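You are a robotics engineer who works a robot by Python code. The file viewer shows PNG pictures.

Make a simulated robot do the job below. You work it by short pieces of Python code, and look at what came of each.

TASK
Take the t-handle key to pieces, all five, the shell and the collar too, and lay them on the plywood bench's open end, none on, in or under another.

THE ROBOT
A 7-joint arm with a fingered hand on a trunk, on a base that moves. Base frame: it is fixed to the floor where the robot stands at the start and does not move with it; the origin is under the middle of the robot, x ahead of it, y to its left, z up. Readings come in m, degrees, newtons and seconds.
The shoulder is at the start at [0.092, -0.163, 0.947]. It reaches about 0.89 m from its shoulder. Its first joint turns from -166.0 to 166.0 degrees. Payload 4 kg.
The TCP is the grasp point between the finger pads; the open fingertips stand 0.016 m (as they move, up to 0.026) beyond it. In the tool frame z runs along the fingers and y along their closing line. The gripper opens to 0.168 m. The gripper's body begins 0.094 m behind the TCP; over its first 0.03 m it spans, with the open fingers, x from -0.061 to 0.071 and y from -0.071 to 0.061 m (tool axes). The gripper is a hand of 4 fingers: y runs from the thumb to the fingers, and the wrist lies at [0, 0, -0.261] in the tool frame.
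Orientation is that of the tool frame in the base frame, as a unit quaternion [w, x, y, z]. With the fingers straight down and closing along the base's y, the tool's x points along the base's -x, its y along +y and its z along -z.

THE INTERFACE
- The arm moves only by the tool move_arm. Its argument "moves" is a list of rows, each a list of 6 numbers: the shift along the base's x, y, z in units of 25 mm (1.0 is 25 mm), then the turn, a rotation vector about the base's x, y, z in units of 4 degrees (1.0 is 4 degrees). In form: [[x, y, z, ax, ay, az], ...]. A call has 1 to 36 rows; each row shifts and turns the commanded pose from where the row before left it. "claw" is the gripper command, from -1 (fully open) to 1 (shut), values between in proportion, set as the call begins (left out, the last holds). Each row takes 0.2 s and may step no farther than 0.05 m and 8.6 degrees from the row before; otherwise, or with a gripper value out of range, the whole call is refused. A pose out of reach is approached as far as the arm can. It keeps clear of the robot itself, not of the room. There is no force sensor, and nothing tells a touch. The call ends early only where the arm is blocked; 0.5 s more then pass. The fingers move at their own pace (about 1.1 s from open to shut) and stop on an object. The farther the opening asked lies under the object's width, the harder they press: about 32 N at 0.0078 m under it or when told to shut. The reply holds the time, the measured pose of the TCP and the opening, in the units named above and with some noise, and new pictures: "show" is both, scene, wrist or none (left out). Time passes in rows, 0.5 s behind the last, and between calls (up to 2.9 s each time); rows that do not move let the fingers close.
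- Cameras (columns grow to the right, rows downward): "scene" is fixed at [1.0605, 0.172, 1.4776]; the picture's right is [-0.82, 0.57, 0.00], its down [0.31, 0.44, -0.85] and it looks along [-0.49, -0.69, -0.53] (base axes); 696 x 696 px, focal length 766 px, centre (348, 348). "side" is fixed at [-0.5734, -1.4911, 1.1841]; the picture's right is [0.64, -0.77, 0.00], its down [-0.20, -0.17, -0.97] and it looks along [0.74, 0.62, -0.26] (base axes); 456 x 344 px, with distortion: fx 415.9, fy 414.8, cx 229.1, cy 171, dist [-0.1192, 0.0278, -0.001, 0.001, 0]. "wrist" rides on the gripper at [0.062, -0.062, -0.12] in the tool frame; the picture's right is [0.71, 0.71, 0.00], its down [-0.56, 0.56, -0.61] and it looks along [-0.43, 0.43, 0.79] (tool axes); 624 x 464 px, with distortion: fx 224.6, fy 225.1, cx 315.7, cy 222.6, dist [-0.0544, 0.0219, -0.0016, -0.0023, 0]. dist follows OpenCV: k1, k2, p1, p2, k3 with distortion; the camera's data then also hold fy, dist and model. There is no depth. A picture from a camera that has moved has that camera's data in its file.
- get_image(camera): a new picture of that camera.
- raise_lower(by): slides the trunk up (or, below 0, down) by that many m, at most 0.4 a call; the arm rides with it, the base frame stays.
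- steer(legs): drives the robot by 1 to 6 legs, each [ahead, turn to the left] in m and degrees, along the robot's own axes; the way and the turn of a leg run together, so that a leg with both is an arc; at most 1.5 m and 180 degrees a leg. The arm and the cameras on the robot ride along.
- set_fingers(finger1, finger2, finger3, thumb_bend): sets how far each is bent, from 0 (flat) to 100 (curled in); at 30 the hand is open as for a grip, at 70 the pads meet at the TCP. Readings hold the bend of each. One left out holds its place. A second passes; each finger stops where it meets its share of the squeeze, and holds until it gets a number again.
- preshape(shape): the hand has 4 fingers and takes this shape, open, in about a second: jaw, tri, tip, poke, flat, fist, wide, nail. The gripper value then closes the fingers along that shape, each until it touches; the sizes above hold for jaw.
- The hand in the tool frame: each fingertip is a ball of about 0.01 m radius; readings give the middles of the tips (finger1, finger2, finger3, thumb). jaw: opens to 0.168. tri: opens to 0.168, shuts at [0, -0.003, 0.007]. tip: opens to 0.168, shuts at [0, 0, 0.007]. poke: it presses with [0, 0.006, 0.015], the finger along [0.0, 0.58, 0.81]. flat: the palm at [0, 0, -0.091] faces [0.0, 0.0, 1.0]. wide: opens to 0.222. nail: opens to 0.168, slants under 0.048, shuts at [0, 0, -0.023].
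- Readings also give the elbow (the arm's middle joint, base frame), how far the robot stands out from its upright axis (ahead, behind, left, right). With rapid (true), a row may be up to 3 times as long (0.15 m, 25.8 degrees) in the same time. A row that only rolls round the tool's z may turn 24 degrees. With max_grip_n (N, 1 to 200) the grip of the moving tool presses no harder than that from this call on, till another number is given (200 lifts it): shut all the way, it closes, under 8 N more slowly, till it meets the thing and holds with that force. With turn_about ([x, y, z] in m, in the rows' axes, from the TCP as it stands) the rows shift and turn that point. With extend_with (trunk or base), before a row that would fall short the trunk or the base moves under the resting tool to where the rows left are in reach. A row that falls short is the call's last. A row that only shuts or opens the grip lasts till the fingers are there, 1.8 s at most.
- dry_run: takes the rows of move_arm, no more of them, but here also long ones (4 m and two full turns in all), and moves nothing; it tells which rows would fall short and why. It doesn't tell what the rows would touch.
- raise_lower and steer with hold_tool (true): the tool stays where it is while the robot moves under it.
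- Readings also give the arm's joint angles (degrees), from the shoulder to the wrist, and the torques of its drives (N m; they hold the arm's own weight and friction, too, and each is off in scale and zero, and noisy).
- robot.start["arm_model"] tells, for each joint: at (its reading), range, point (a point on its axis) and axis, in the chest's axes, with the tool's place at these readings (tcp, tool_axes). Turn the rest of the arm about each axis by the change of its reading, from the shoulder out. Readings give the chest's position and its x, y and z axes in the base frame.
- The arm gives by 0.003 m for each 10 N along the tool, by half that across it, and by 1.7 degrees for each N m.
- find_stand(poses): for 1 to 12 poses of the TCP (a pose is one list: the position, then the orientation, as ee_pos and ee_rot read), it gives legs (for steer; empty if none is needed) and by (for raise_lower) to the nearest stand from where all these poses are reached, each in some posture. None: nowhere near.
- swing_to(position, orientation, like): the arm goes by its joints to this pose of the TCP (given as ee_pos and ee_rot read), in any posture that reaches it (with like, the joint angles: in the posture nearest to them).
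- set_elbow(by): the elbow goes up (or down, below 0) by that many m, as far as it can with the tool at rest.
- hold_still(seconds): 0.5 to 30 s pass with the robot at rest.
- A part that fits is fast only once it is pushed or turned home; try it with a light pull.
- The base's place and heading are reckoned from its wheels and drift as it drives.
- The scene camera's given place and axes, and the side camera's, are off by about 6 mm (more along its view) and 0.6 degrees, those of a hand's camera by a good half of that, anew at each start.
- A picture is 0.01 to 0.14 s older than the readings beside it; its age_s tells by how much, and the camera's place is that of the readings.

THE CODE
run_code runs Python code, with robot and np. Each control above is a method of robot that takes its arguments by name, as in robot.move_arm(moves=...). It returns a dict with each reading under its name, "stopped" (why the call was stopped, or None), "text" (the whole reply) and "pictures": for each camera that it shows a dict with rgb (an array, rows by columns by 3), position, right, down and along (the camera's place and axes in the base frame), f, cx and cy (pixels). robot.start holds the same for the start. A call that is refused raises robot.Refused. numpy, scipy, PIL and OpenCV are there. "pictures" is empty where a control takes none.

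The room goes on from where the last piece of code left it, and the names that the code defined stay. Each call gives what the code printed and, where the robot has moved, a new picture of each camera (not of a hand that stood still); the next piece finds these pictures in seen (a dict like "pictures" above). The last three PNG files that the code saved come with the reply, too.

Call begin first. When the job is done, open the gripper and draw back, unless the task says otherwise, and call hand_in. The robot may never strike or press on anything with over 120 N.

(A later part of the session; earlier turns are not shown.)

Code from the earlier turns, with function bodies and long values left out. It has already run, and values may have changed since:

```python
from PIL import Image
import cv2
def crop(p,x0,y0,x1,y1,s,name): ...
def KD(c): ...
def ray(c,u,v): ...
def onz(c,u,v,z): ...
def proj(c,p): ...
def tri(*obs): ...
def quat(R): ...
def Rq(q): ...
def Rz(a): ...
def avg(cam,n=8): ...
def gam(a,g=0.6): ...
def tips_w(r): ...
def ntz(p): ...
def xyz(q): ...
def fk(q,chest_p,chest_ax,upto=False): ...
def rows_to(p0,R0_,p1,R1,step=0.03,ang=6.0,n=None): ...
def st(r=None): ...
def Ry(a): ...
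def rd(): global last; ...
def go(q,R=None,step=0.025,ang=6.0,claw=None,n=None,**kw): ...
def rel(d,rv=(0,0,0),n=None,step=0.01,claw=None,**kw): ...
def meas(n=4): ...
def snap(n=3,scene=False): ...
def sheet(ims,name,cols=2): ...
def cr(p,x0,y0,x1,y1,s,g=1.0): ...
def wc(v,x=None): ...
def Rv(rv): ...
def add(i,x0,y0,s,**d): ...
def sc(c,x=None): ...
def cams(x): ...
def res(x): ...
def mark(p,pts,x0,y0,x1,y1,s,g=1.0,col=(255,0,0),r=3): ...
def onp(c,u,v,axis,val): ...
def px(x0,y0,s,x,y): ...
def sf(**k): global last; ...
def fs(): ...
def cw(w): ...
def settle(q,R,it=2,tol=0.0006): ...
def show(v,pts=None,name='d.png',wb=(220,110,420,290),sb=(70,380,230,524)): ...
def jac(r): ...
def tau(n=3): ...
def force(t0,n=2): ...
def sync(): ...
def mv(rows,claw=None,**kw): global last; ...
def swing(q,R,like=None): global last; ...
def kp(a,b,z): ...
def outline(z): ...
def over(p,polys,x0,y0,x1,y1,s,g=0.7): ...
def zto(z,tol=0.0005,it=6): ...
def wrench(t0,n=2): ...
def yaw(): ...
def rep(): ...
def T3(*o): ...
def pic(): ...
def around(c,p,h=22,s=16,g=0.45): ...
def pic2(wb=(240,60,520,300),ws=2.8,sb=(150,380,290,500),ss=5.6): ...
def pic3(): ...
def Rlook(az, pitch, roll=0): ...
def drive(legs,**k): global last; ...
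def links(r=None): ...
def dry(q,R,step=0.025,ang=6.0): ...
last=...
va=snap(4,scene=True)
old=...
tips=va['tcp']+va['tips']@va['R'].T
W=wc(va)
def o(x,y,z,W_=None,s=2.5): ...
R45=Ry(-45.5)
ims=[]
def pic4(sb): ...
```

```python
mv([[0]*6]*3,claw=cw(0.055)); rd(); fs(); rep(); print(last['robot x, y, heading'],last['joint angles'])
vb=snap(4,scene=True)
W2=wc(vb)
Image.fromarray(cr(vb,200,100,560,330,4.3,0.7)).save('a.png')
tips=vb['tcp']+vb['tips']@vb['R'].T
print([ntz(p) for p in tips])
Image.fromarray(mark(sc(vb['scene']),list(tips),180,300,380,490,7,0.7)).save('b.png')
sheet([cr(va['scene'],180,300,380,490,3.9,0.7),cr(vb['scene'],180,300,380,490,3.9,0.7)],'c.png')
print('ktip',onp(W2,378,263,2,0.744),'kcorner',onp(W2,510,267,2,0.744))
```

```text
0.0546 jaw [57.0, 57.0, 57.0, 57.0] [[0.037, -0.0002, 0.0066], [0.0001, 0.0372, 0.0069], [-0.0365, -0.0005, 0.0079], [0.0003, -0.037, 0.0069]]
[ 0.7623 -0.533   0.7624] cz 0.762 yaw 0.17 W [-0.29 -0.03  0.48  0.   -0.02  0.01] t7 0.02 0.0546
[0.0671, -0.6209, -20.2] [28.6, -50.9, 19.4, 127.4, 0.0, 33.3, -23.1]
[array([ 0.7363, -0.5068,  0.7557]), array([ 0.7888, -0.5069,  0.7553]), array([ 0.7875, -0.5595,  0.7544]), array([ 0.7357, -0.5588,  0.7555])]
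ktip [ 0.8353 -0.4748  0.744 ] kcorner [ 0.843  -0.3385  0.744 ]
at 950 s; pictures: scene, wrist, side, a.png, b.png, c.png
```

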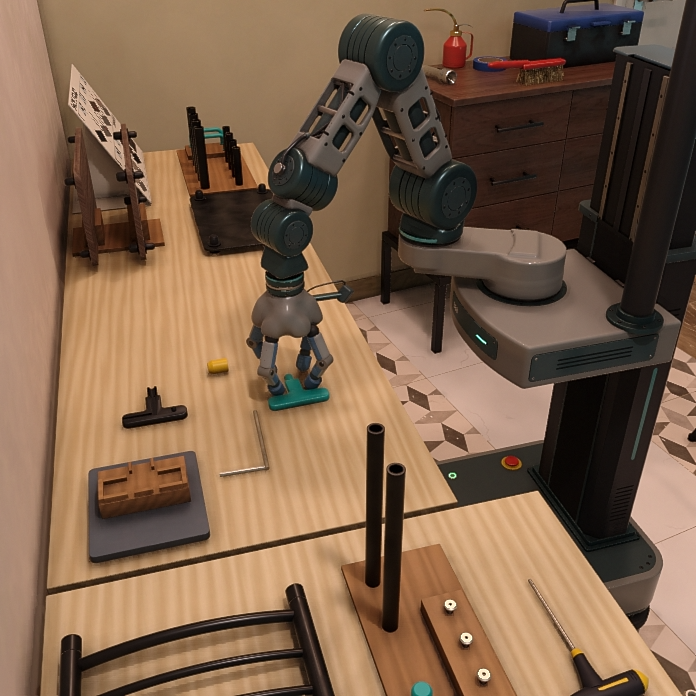

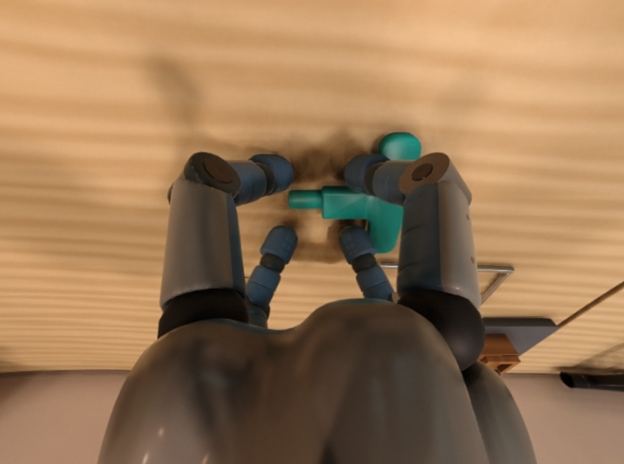

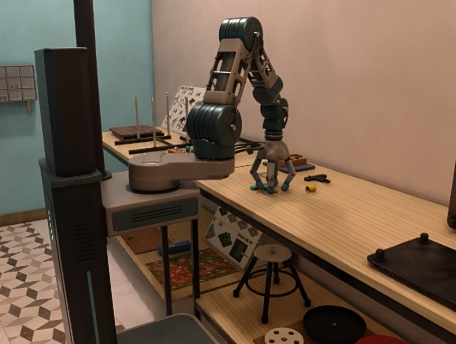

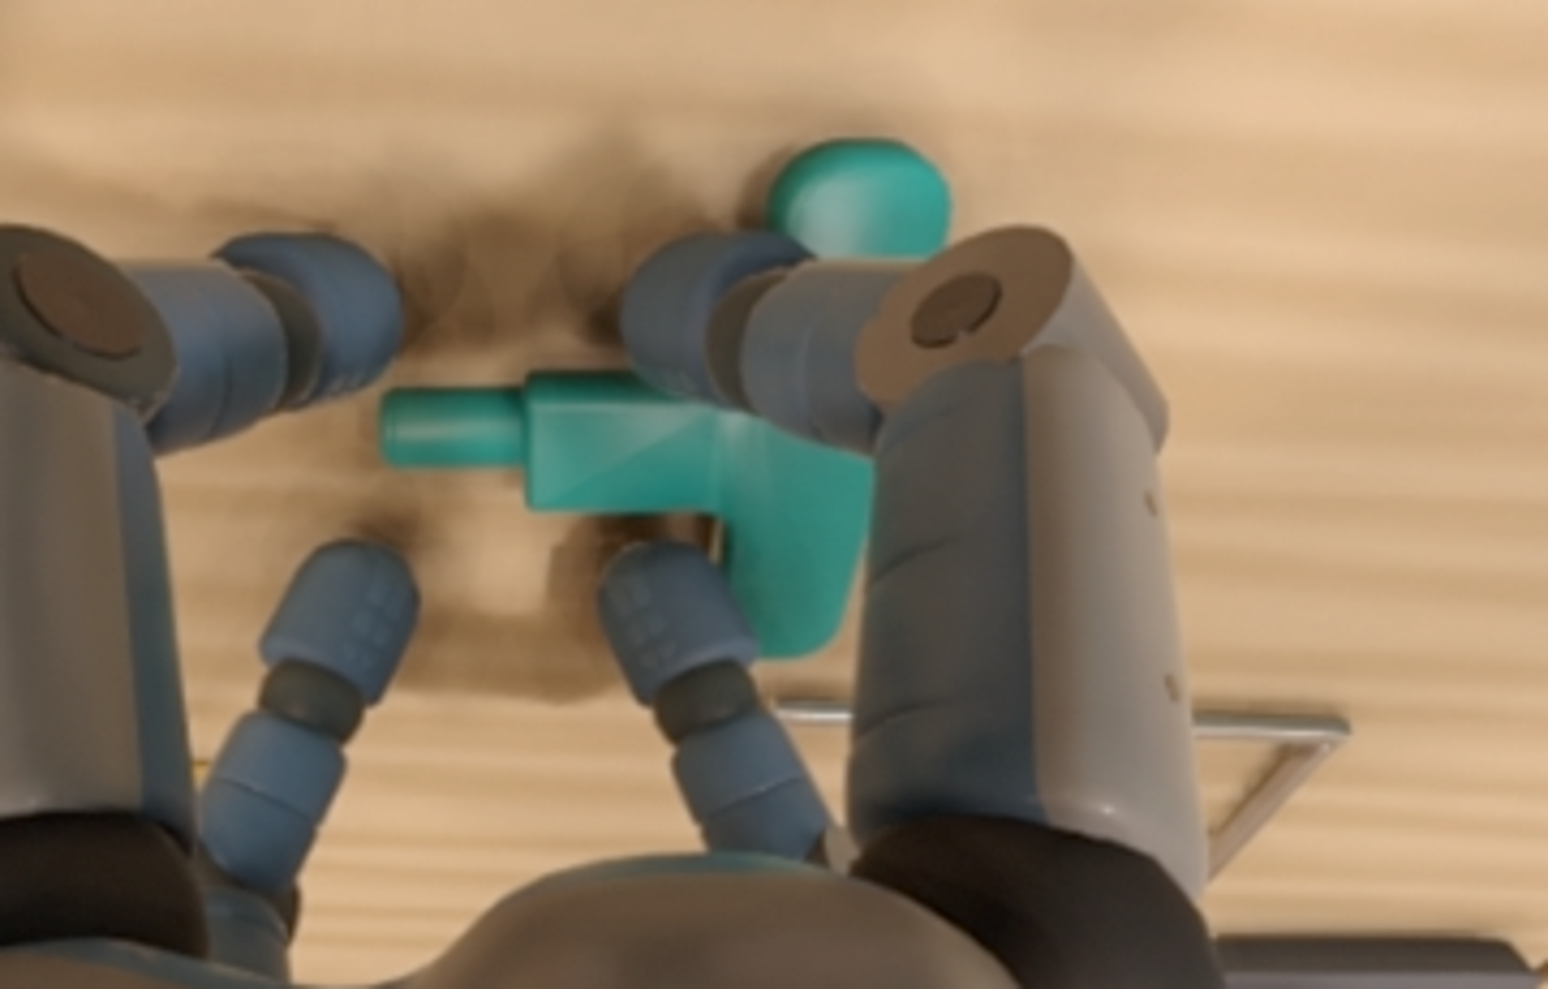

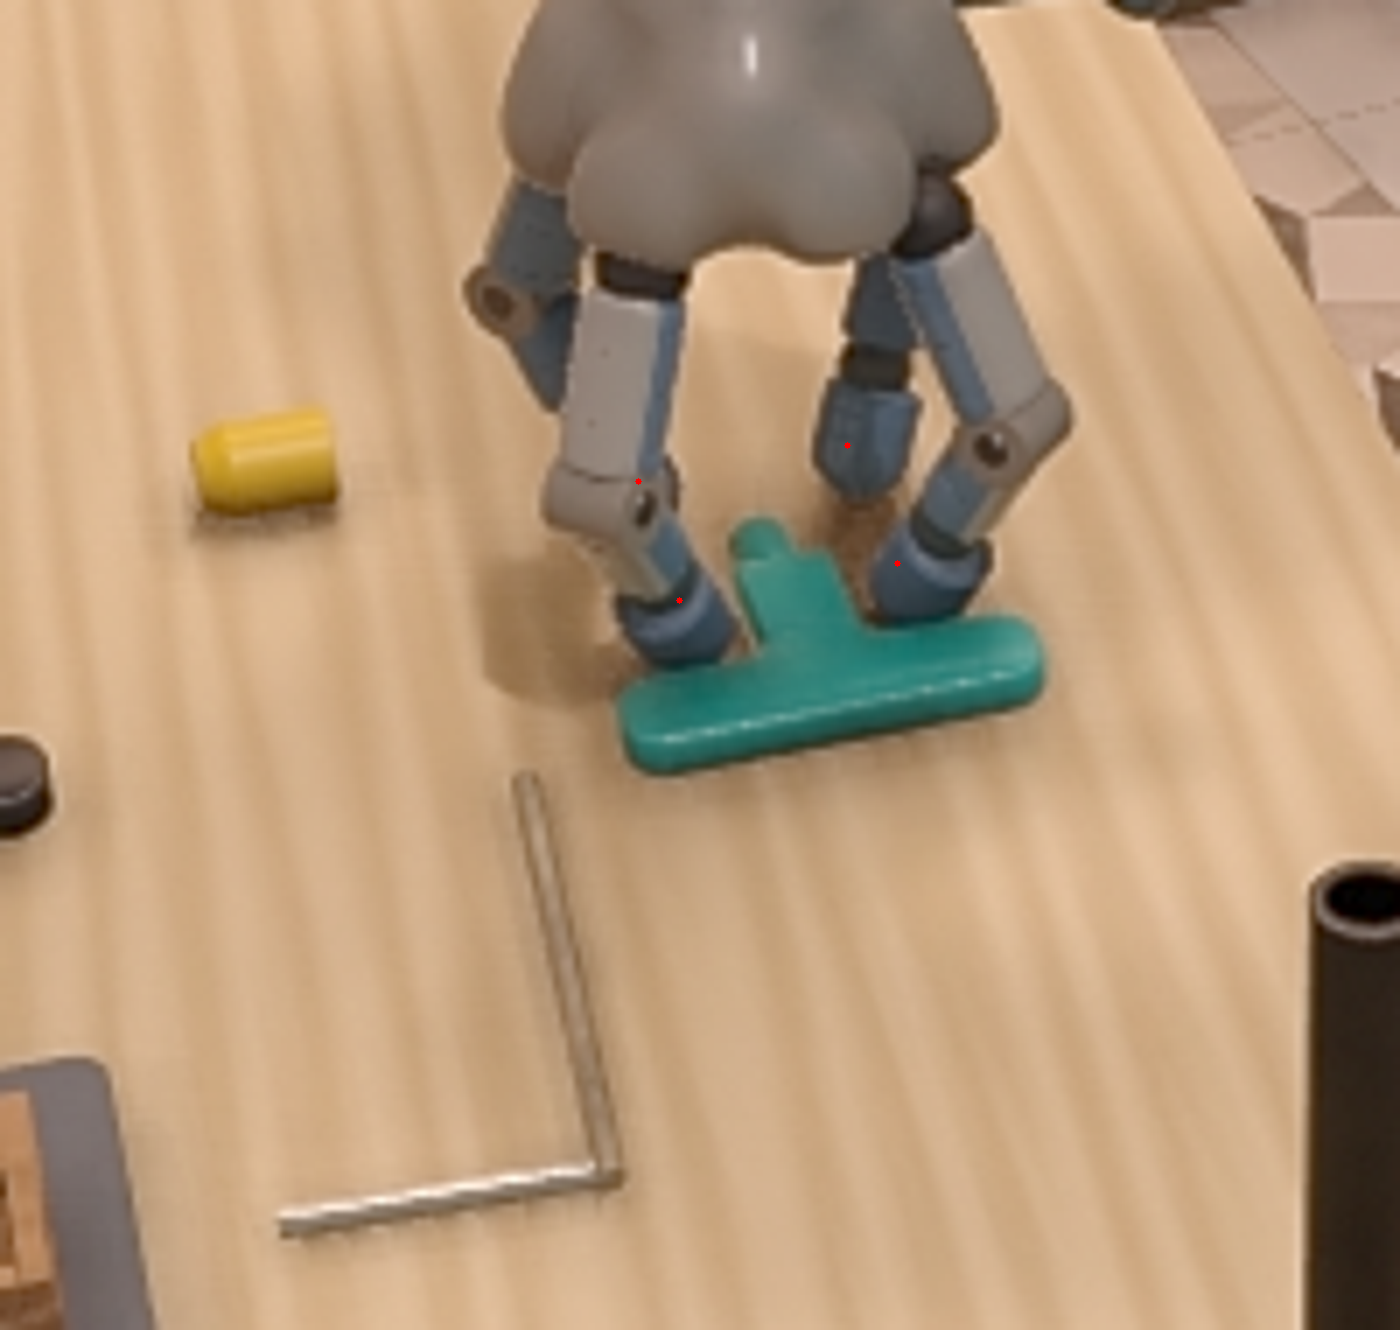

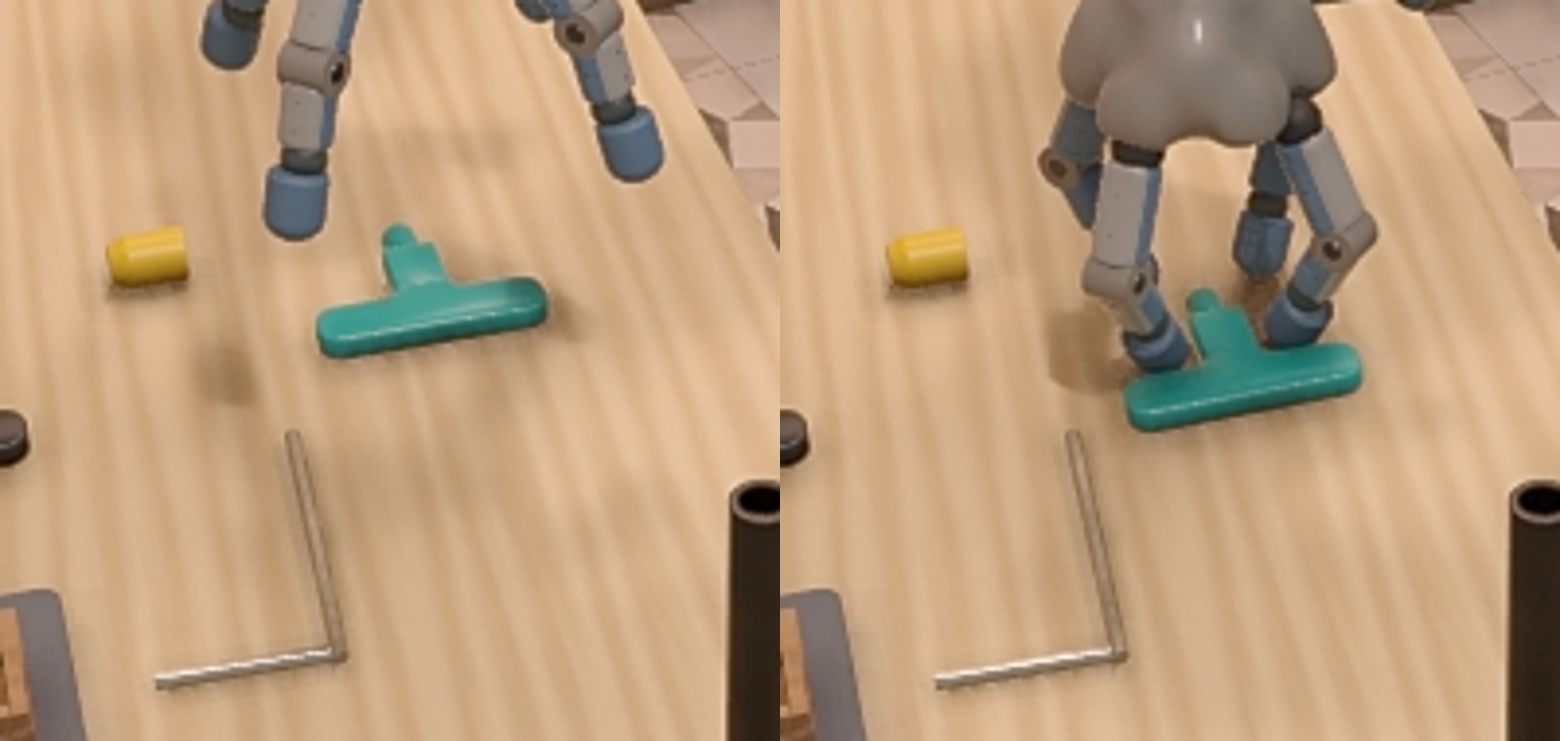

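```python
rel([0,0,0.03],step=0.004)
go([0.762,-0.482,0.792],R45,step=0.008,claw=cw(0.072)); rd(); rd()
vc=snap(3,scene=True); W3=wc(vc)
def teal(Wc,z=0.750):
    hsv=cv2.cvtColor(Wc['rgb'],cv2.COLOR_RGB2HSV); m=(hsv[...,0]>70)&(hsv[...,0]<95)&(hsv[...,1]>110)&(hsv[...,2]>40)
    ys,xs=np.nonzero(m); P=np.array([onp(Wc,x,y,2,z) for x,y in zip(xs[::3],ys[::3])]); return P
P=teal(W3); print(ntz(vc['tcp']),np.percentile(P[:,0],[0.3,99.7]),np.percentile(P[:,1],[0.3,99.7]))
ims=[]; pic4((220,300,360,420)); sheet(ims,'a.png')
```

```text
[ 0.7635 -0.4828  0.7934] [0.7153 0.8158] [-0.5282 -0.4685]
at 957 s; pictures: scene, wrist, side, a.png
```

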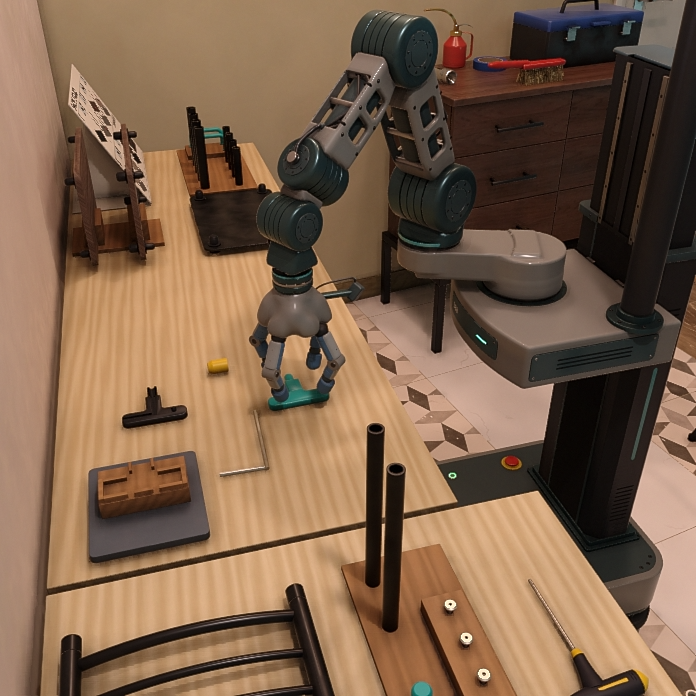

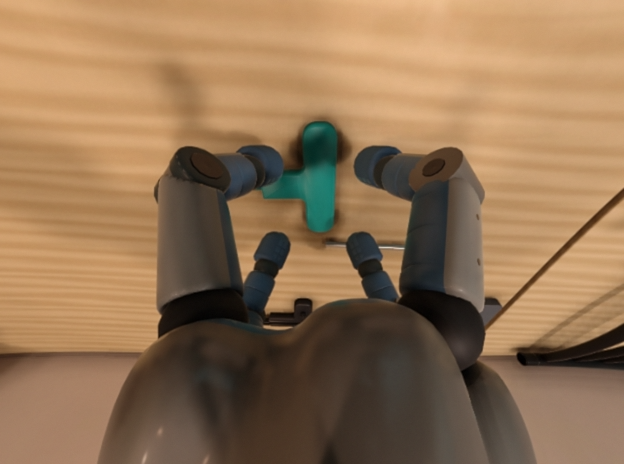

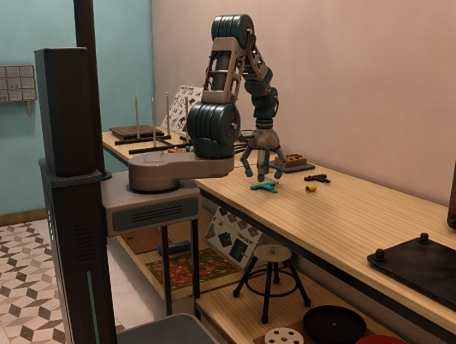

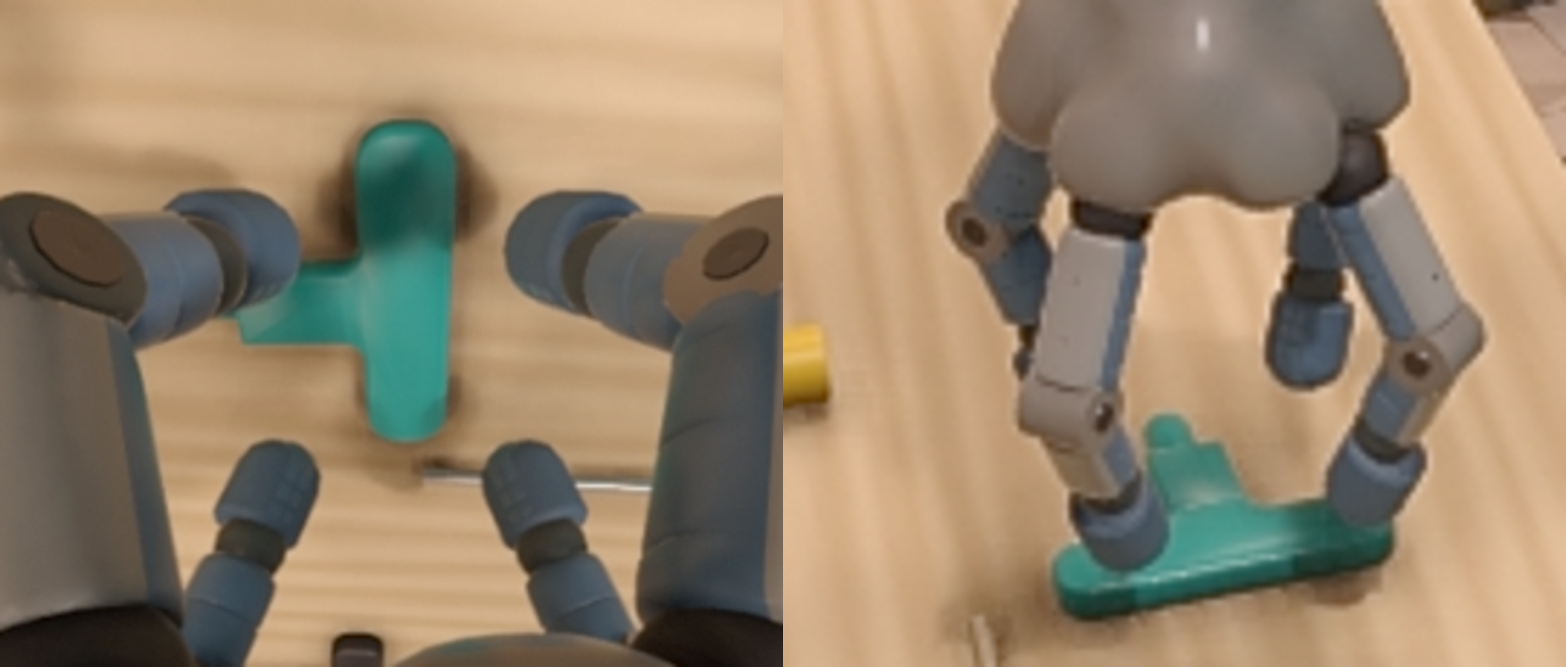

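```python
ok=True
for z in (0.775,0.767,0.7605):
    go([0.763,-0.4835,z],R45,step=0.003); rep()
    vv=snap(1); P=teal(wc(vv)); back=np.percentile(P[:,1],99.7); print(np.percentile(P[:,0],[0.3,99.7]),back)
    if abs(back+0.4685)>0.005: ok=False; break
ims=[]; pic4((220,320,360,440))
if ok:
    mv([[0]*6]*3,claw=cw(0.04),max_grip_n=6); rd(); rd(); fs(); rep()
pic4((220,320,360,440)); sheet(ims,'a.png')
```

```text
[ 0.7632 -0.484   0.7758] cz 0.775 yaw 0.17 W [-0.08 -0.06  1.    0.01 -0.01  0.03] t7 0.0 0.0715
[0.7139 0.8142] -0.4680149525169676
[ 0.7632 -0.4836  0.7679] cz 0.767 yaw 0.17 W [-0.24 -0.18  1.38  0.02 -0.02  0.03] t7 -0.03 0.0715
[0.7136 0.8143] -0.4672705603475823
[ 0.7642 -0.4835  0.7618] cz 0.7605 yaw 0.17 W [-0.21 -0.12  1.33 -0.   -0.03  0.02] t7 -0.01 0.0715
[0.7138 0.8143] -0.4670371147859783
0.0441 jaw [62.0, 62.0, 62.0, 60.0] [[0.027, -0.0001, 0.0044], [0.0002, 0.027, 0.0054], [-0.0283, 0.001, 0.0047], [0.0, -0.028, 0.0047]]
[ 0.7632 -0.484   0.7613] cz 0.7605 yaw 0.1 W [ 0.36 -0.41 -1.13 -0.01 -0.04  0.04] t7 -0.05 0.0444
at 971 s; pictures: scene, wrist, side, a.png
```

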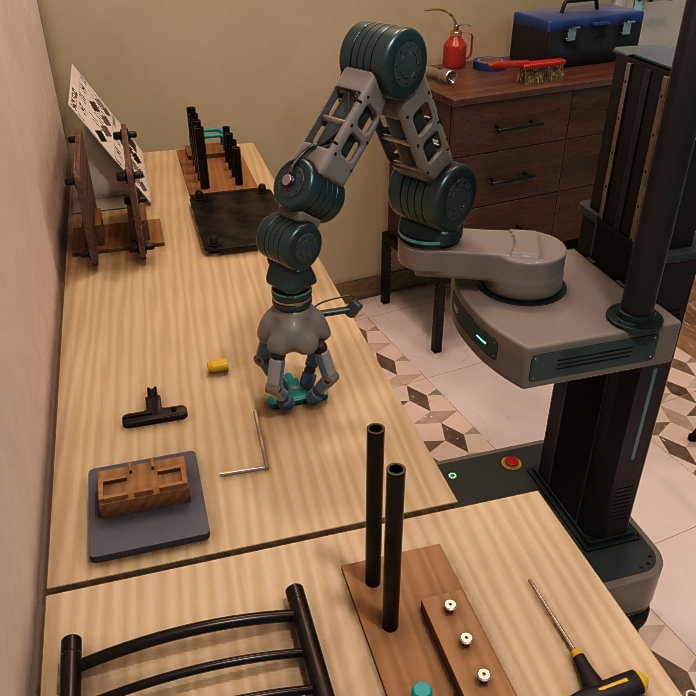

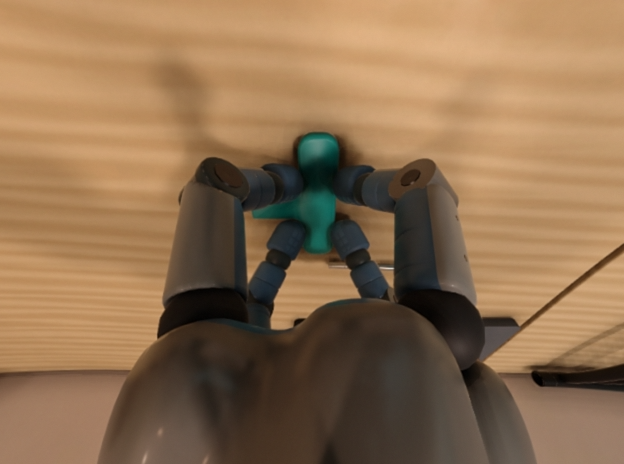

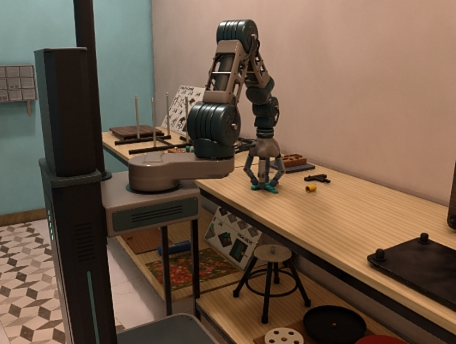

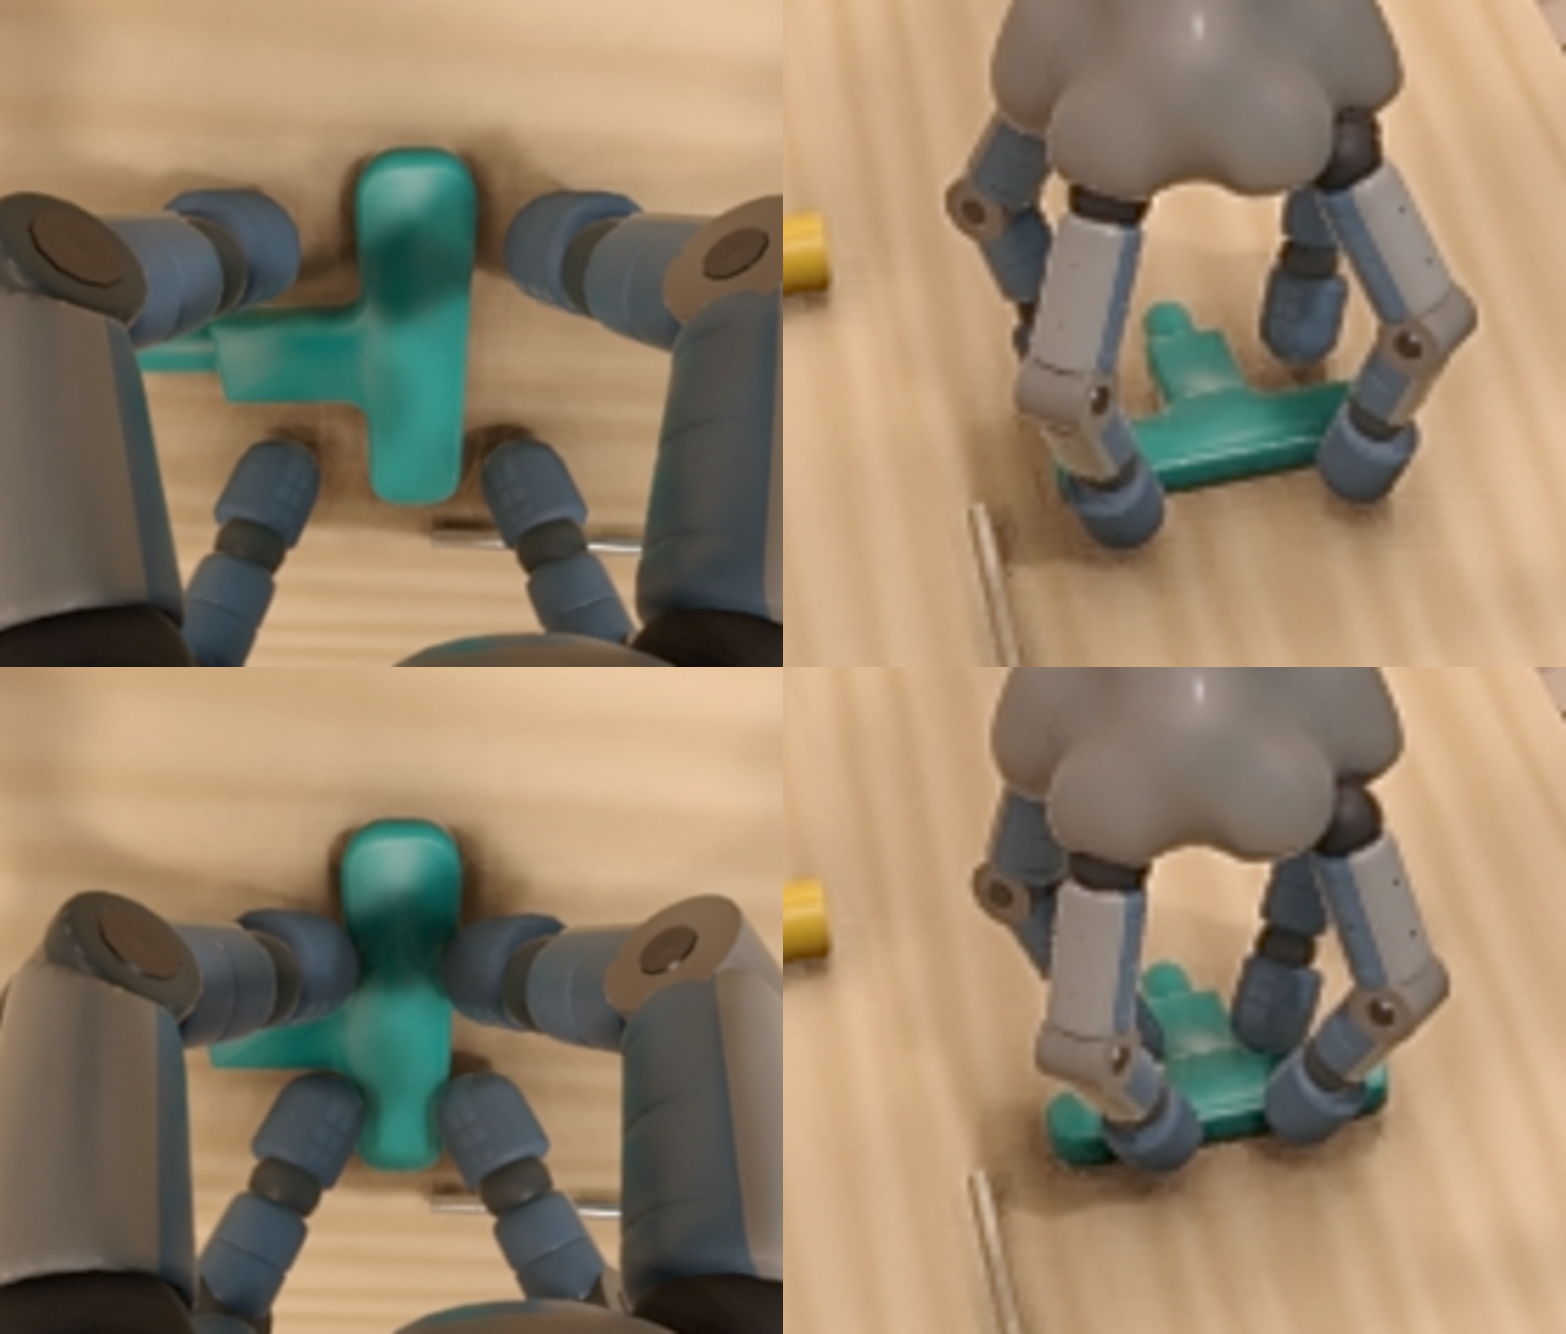

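```python
mv([[0]*6]*2,claw=cw(0.052)); rd(); fs()
go([0.763,-0.4835,0.7593],R45,step=0.003); rep()
for q in ([0.755,-0.54,0.7595],[0.745,-0.62,0.7595],[0.735,-0.705,0.7595]):
    go(q,R45,step=0.005); Wr=rep()
    P=teal(wc(snap(1))); print(np.percentile(P[:,0],[0.3,99.7]),np.percentile(P[:,1],99.7))
    assert abs(Wr[2])<6
mv([[0]*6]*2,claw=cw(0.072)); rd()
rel([0,0,0.02],step=0.004); go([0.80,-0.66,0.84],R45)
vd=snap(3,scene=True)
Image.fromarray(cr(vd,0,0,624,464,2.5,0.7)).save('a.png')
```

```text
0.0521 jaw [57.0, 58.0, 58.0, 57.0] [[0.0356, 0.0, 0.0076], [0.0003, 0.0354, 0.0065], [-0.036, -0.0006, 0.0067], [-0.0001, -0.0356, 0.0066]]
[ 0.7643 -0.4843  0.7602] cz 0.7593 yaw 0.17 W [-0.22 -0.12  1.42  0.01 -0.03  0.  ] t7 0.02 0.0519
[ 0.7553 -0.5399  0.7593] cz 0.7595 yaw 0.17 W [-0.21 -0.09 -0.1  -0.   -0.02  0.02] t7 -0.01 0.0519
[0.7069 0.8066] -0.5242402796622083
[ 0.7469 -0.6198  0.7602] cz 0.7595 yaw 0.17 W [-0.18  0.07 -1.11 -0.02 -0.02 -0.01] t7 0.02 0.0519
[0.6994 0.799 ] -0.604348363651989
[ 0.7359 -0.7049  0.7606] cz 0.7595 yaw 0.17 W [-0.26  0.05 -0.99 -0.01 -0.03 -0.  ] t7 0.01 0.0519
[0.6897 0.7898] -0.6886492978800537
at 999 s; pictures: scene, wrist, side, a.png
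```

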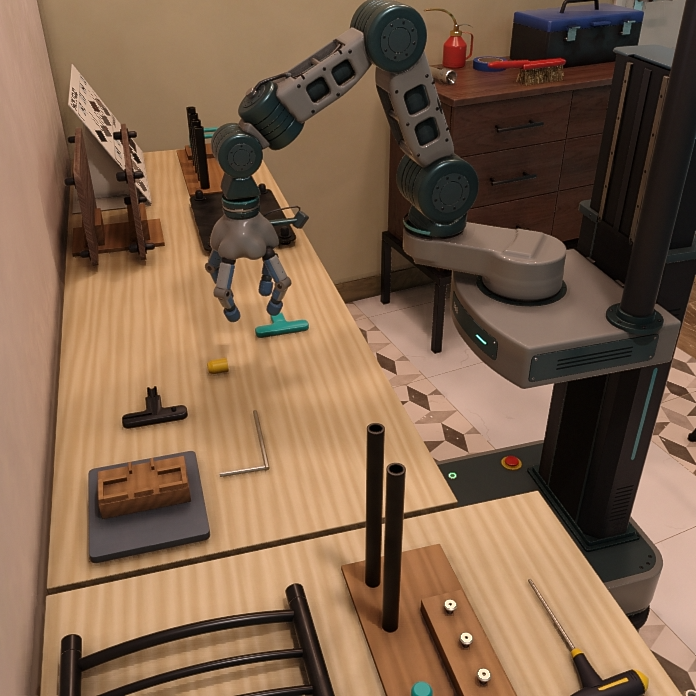

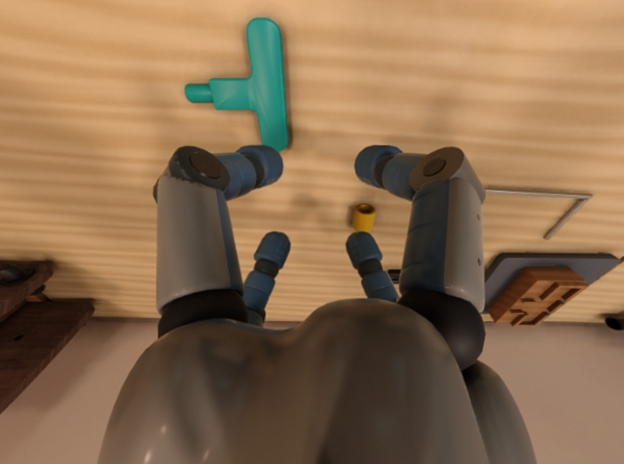

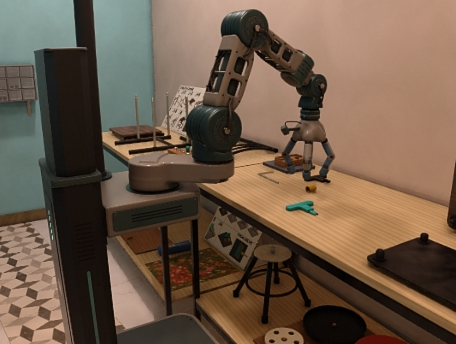

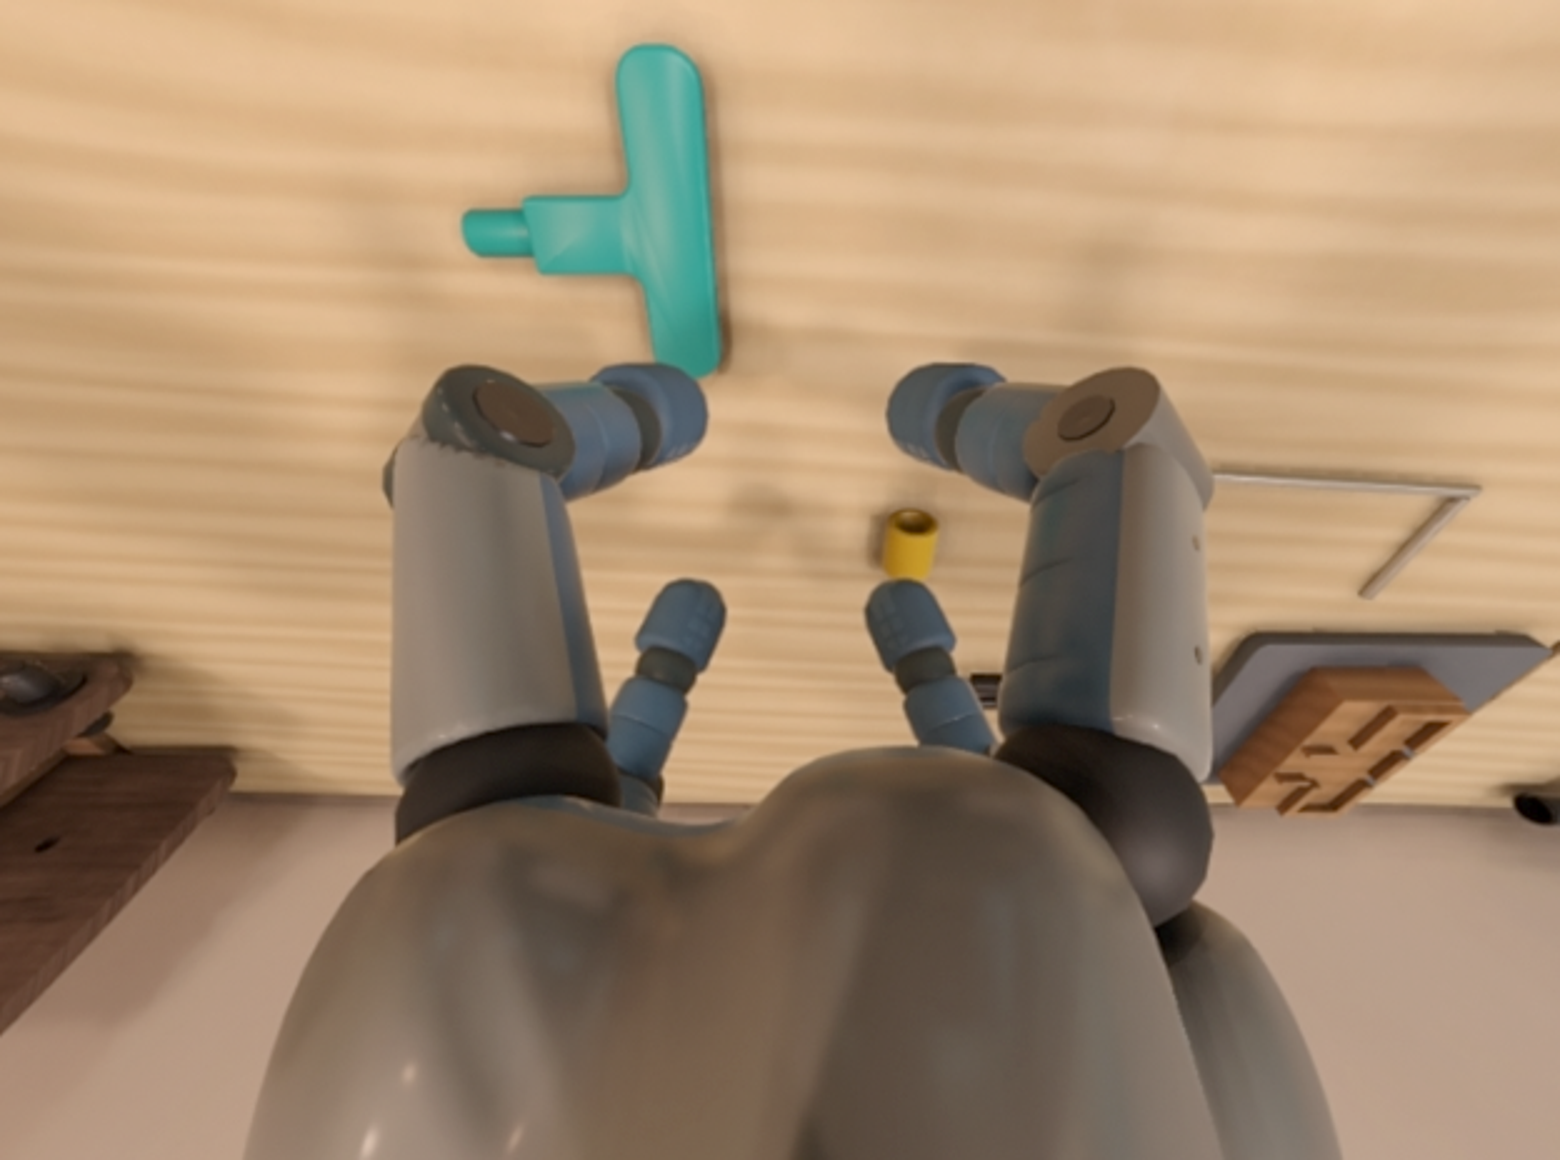

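```python
R90=Ry(-90.5)
go([0.873,-0.6076,0.84],R90)
go([0.873,-0.6076,0.80],R90,step=0.01,claw=cw(0.055)); rd(); rd()
def yellow(Wc,z=0.7515):
    hsv=cv2.cvtColor(Wc['rgb'],cv2.COLOR_RGB2HSV); m=(hsv[...,0]>17)&(hsv[...,0]<32)&(hsv[...,1]>190)&(hsv[...,2]>70)
    ys,xs=np.nonzero(m); P=np.array([onp(Wc,x,y,2,z) for x,y in zip(xs,ys)]); return P
t0=tau()
vv=snap(3,scene=True); P=yellow(wc(vv)); print(ntz(vv['tcp']),len(P),np.percentile(P[:,0],[1,50,99]),np.percentile(P[:,1],[1,50,99]))
ims=[]; pic4((150,290,290,410)); sheet(ims,'a.png')
```

```text
[ 0.8746 -0.609   0.7995] 1014 [0.8574 0.8741 0.8942] [-0.6211 -0.6088 -0.5966]
at 1006 s; pictures: scene, wrist, side, a.png
```

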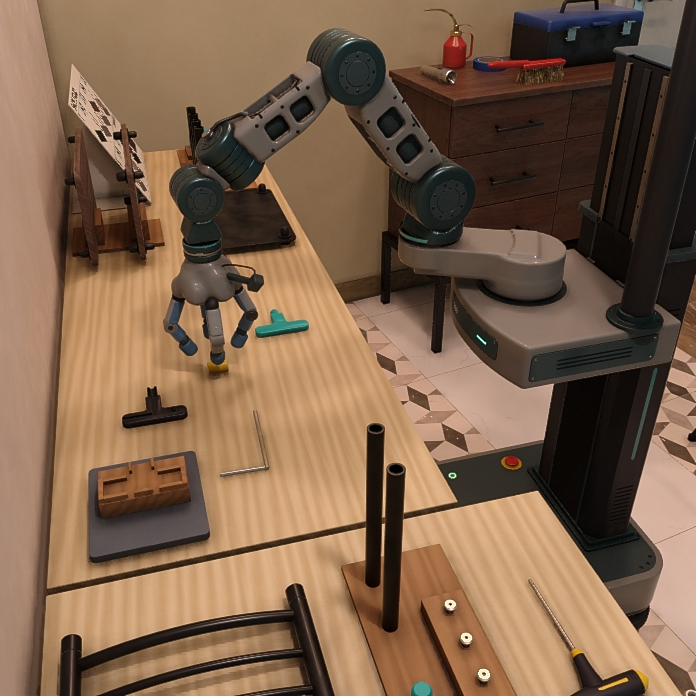

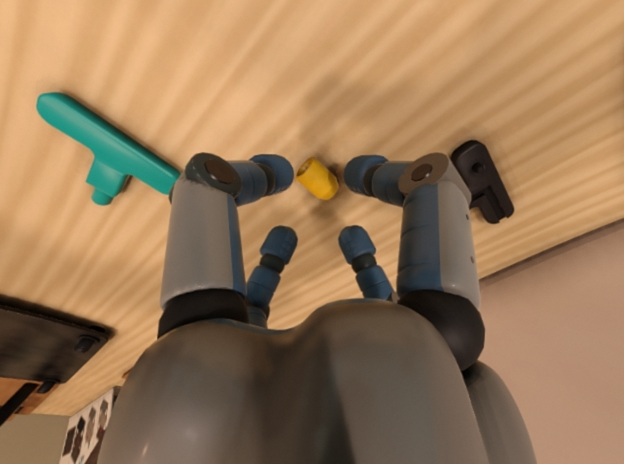

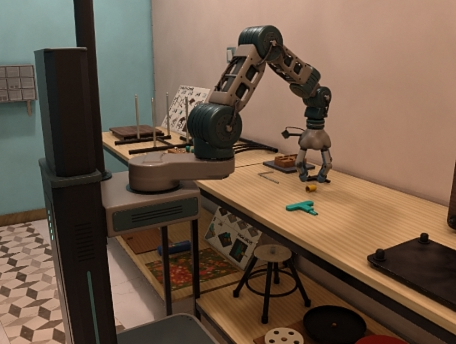

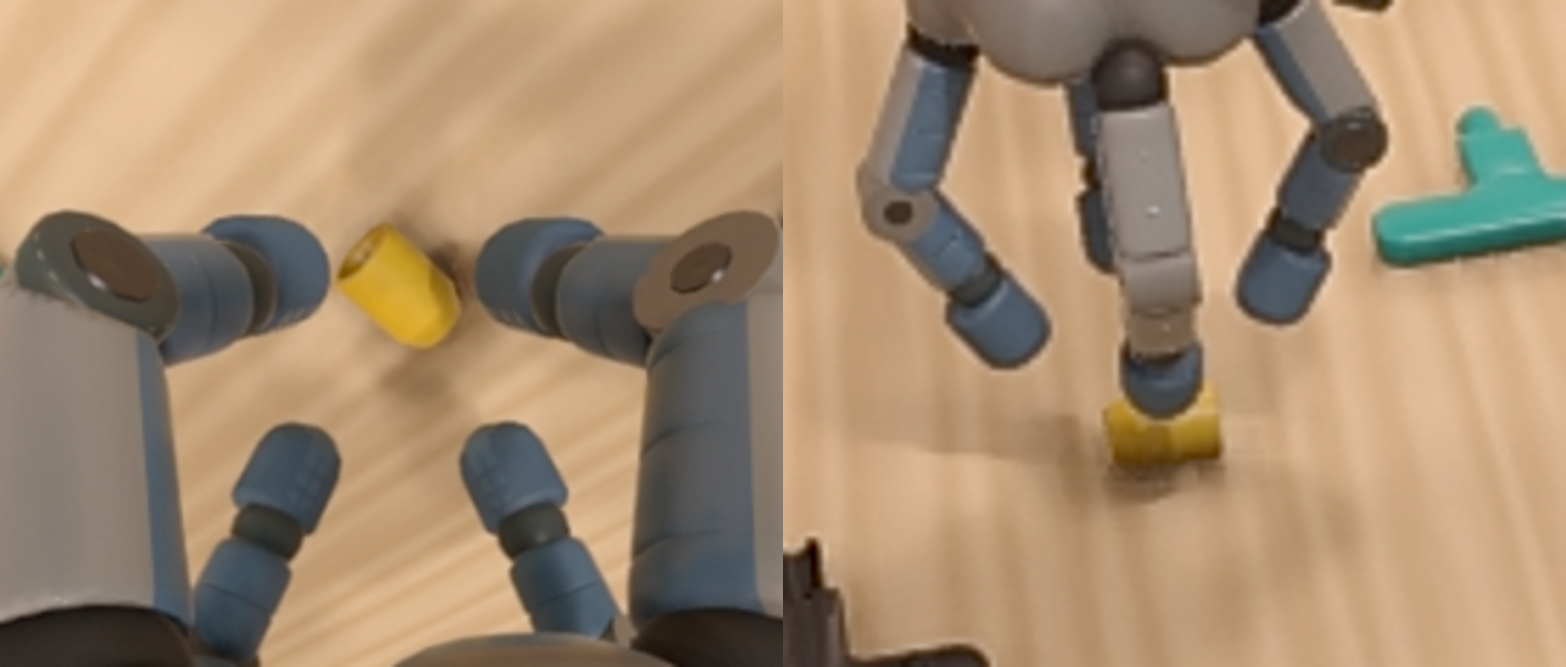

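```python
ok=True
for z in (0.783,0.770,0.7598):
    go([0.8742,-0.6085,z],R90,step=0.003); rep()
    P=yellow(wc(snap(1))); c=np.median(P,0); print(c)
    if np.linalg.norm(c[:2]-[0.8745,-0.609])>0.006: ok=False; break
ims=[]; pic4((150,290,290,410))
if ok:
    mv([[0]*6]*4,claw=cw(0.018),max_grip_n=5); rd(); rd(); rd(); fs(); rep()
pic4((150,290,290,410)); sheet(ims,'a.png')
```

```text
[ 0.8745 -0.6079  0.7835] cz 0.783 yaw -44.94 W [-0.02  0.08 -0.03  0.   -0.01 -0.02] t7 0.01 0.0535
[ 0.8739 -0.6078  0.7515]
[ 0.8755 -0.6088  0.7709] cz 0.77 yaw -44.94 W [-0.07  0.08  0.39  0.   -0.01 -0.02] t7 0.02 0.0535
[ 0.8751 -0.6091  0.7515]
[ 0.8748 -0.609   0.7592] cz 0.7598 yaw -44.94 W [-0.2  -0.14  0.52  0.02 -0.02  0.  ] t7 -0.01 0.0535
[ 0.8739 -0.6094  0.7515]
0.0223 jaw [65.0, 64.0, 66.0, 65.0] [[0.021, -0.0009, 0.0065], [0.0005, 0.0214, 0.0068], [-0.0184, 0.0004, 0.0063], [-0.0007, -0.0205, 0.0071]]
[ 0.8748 -0.609   0.7591] cz 0.7598 yaw -44.94 W [-0.15  0.    0.09 -0.   -0.02  0.  ] t7 0.0 0.0232
at 1022 s; pictures: scene, wrist, side, a.png
```

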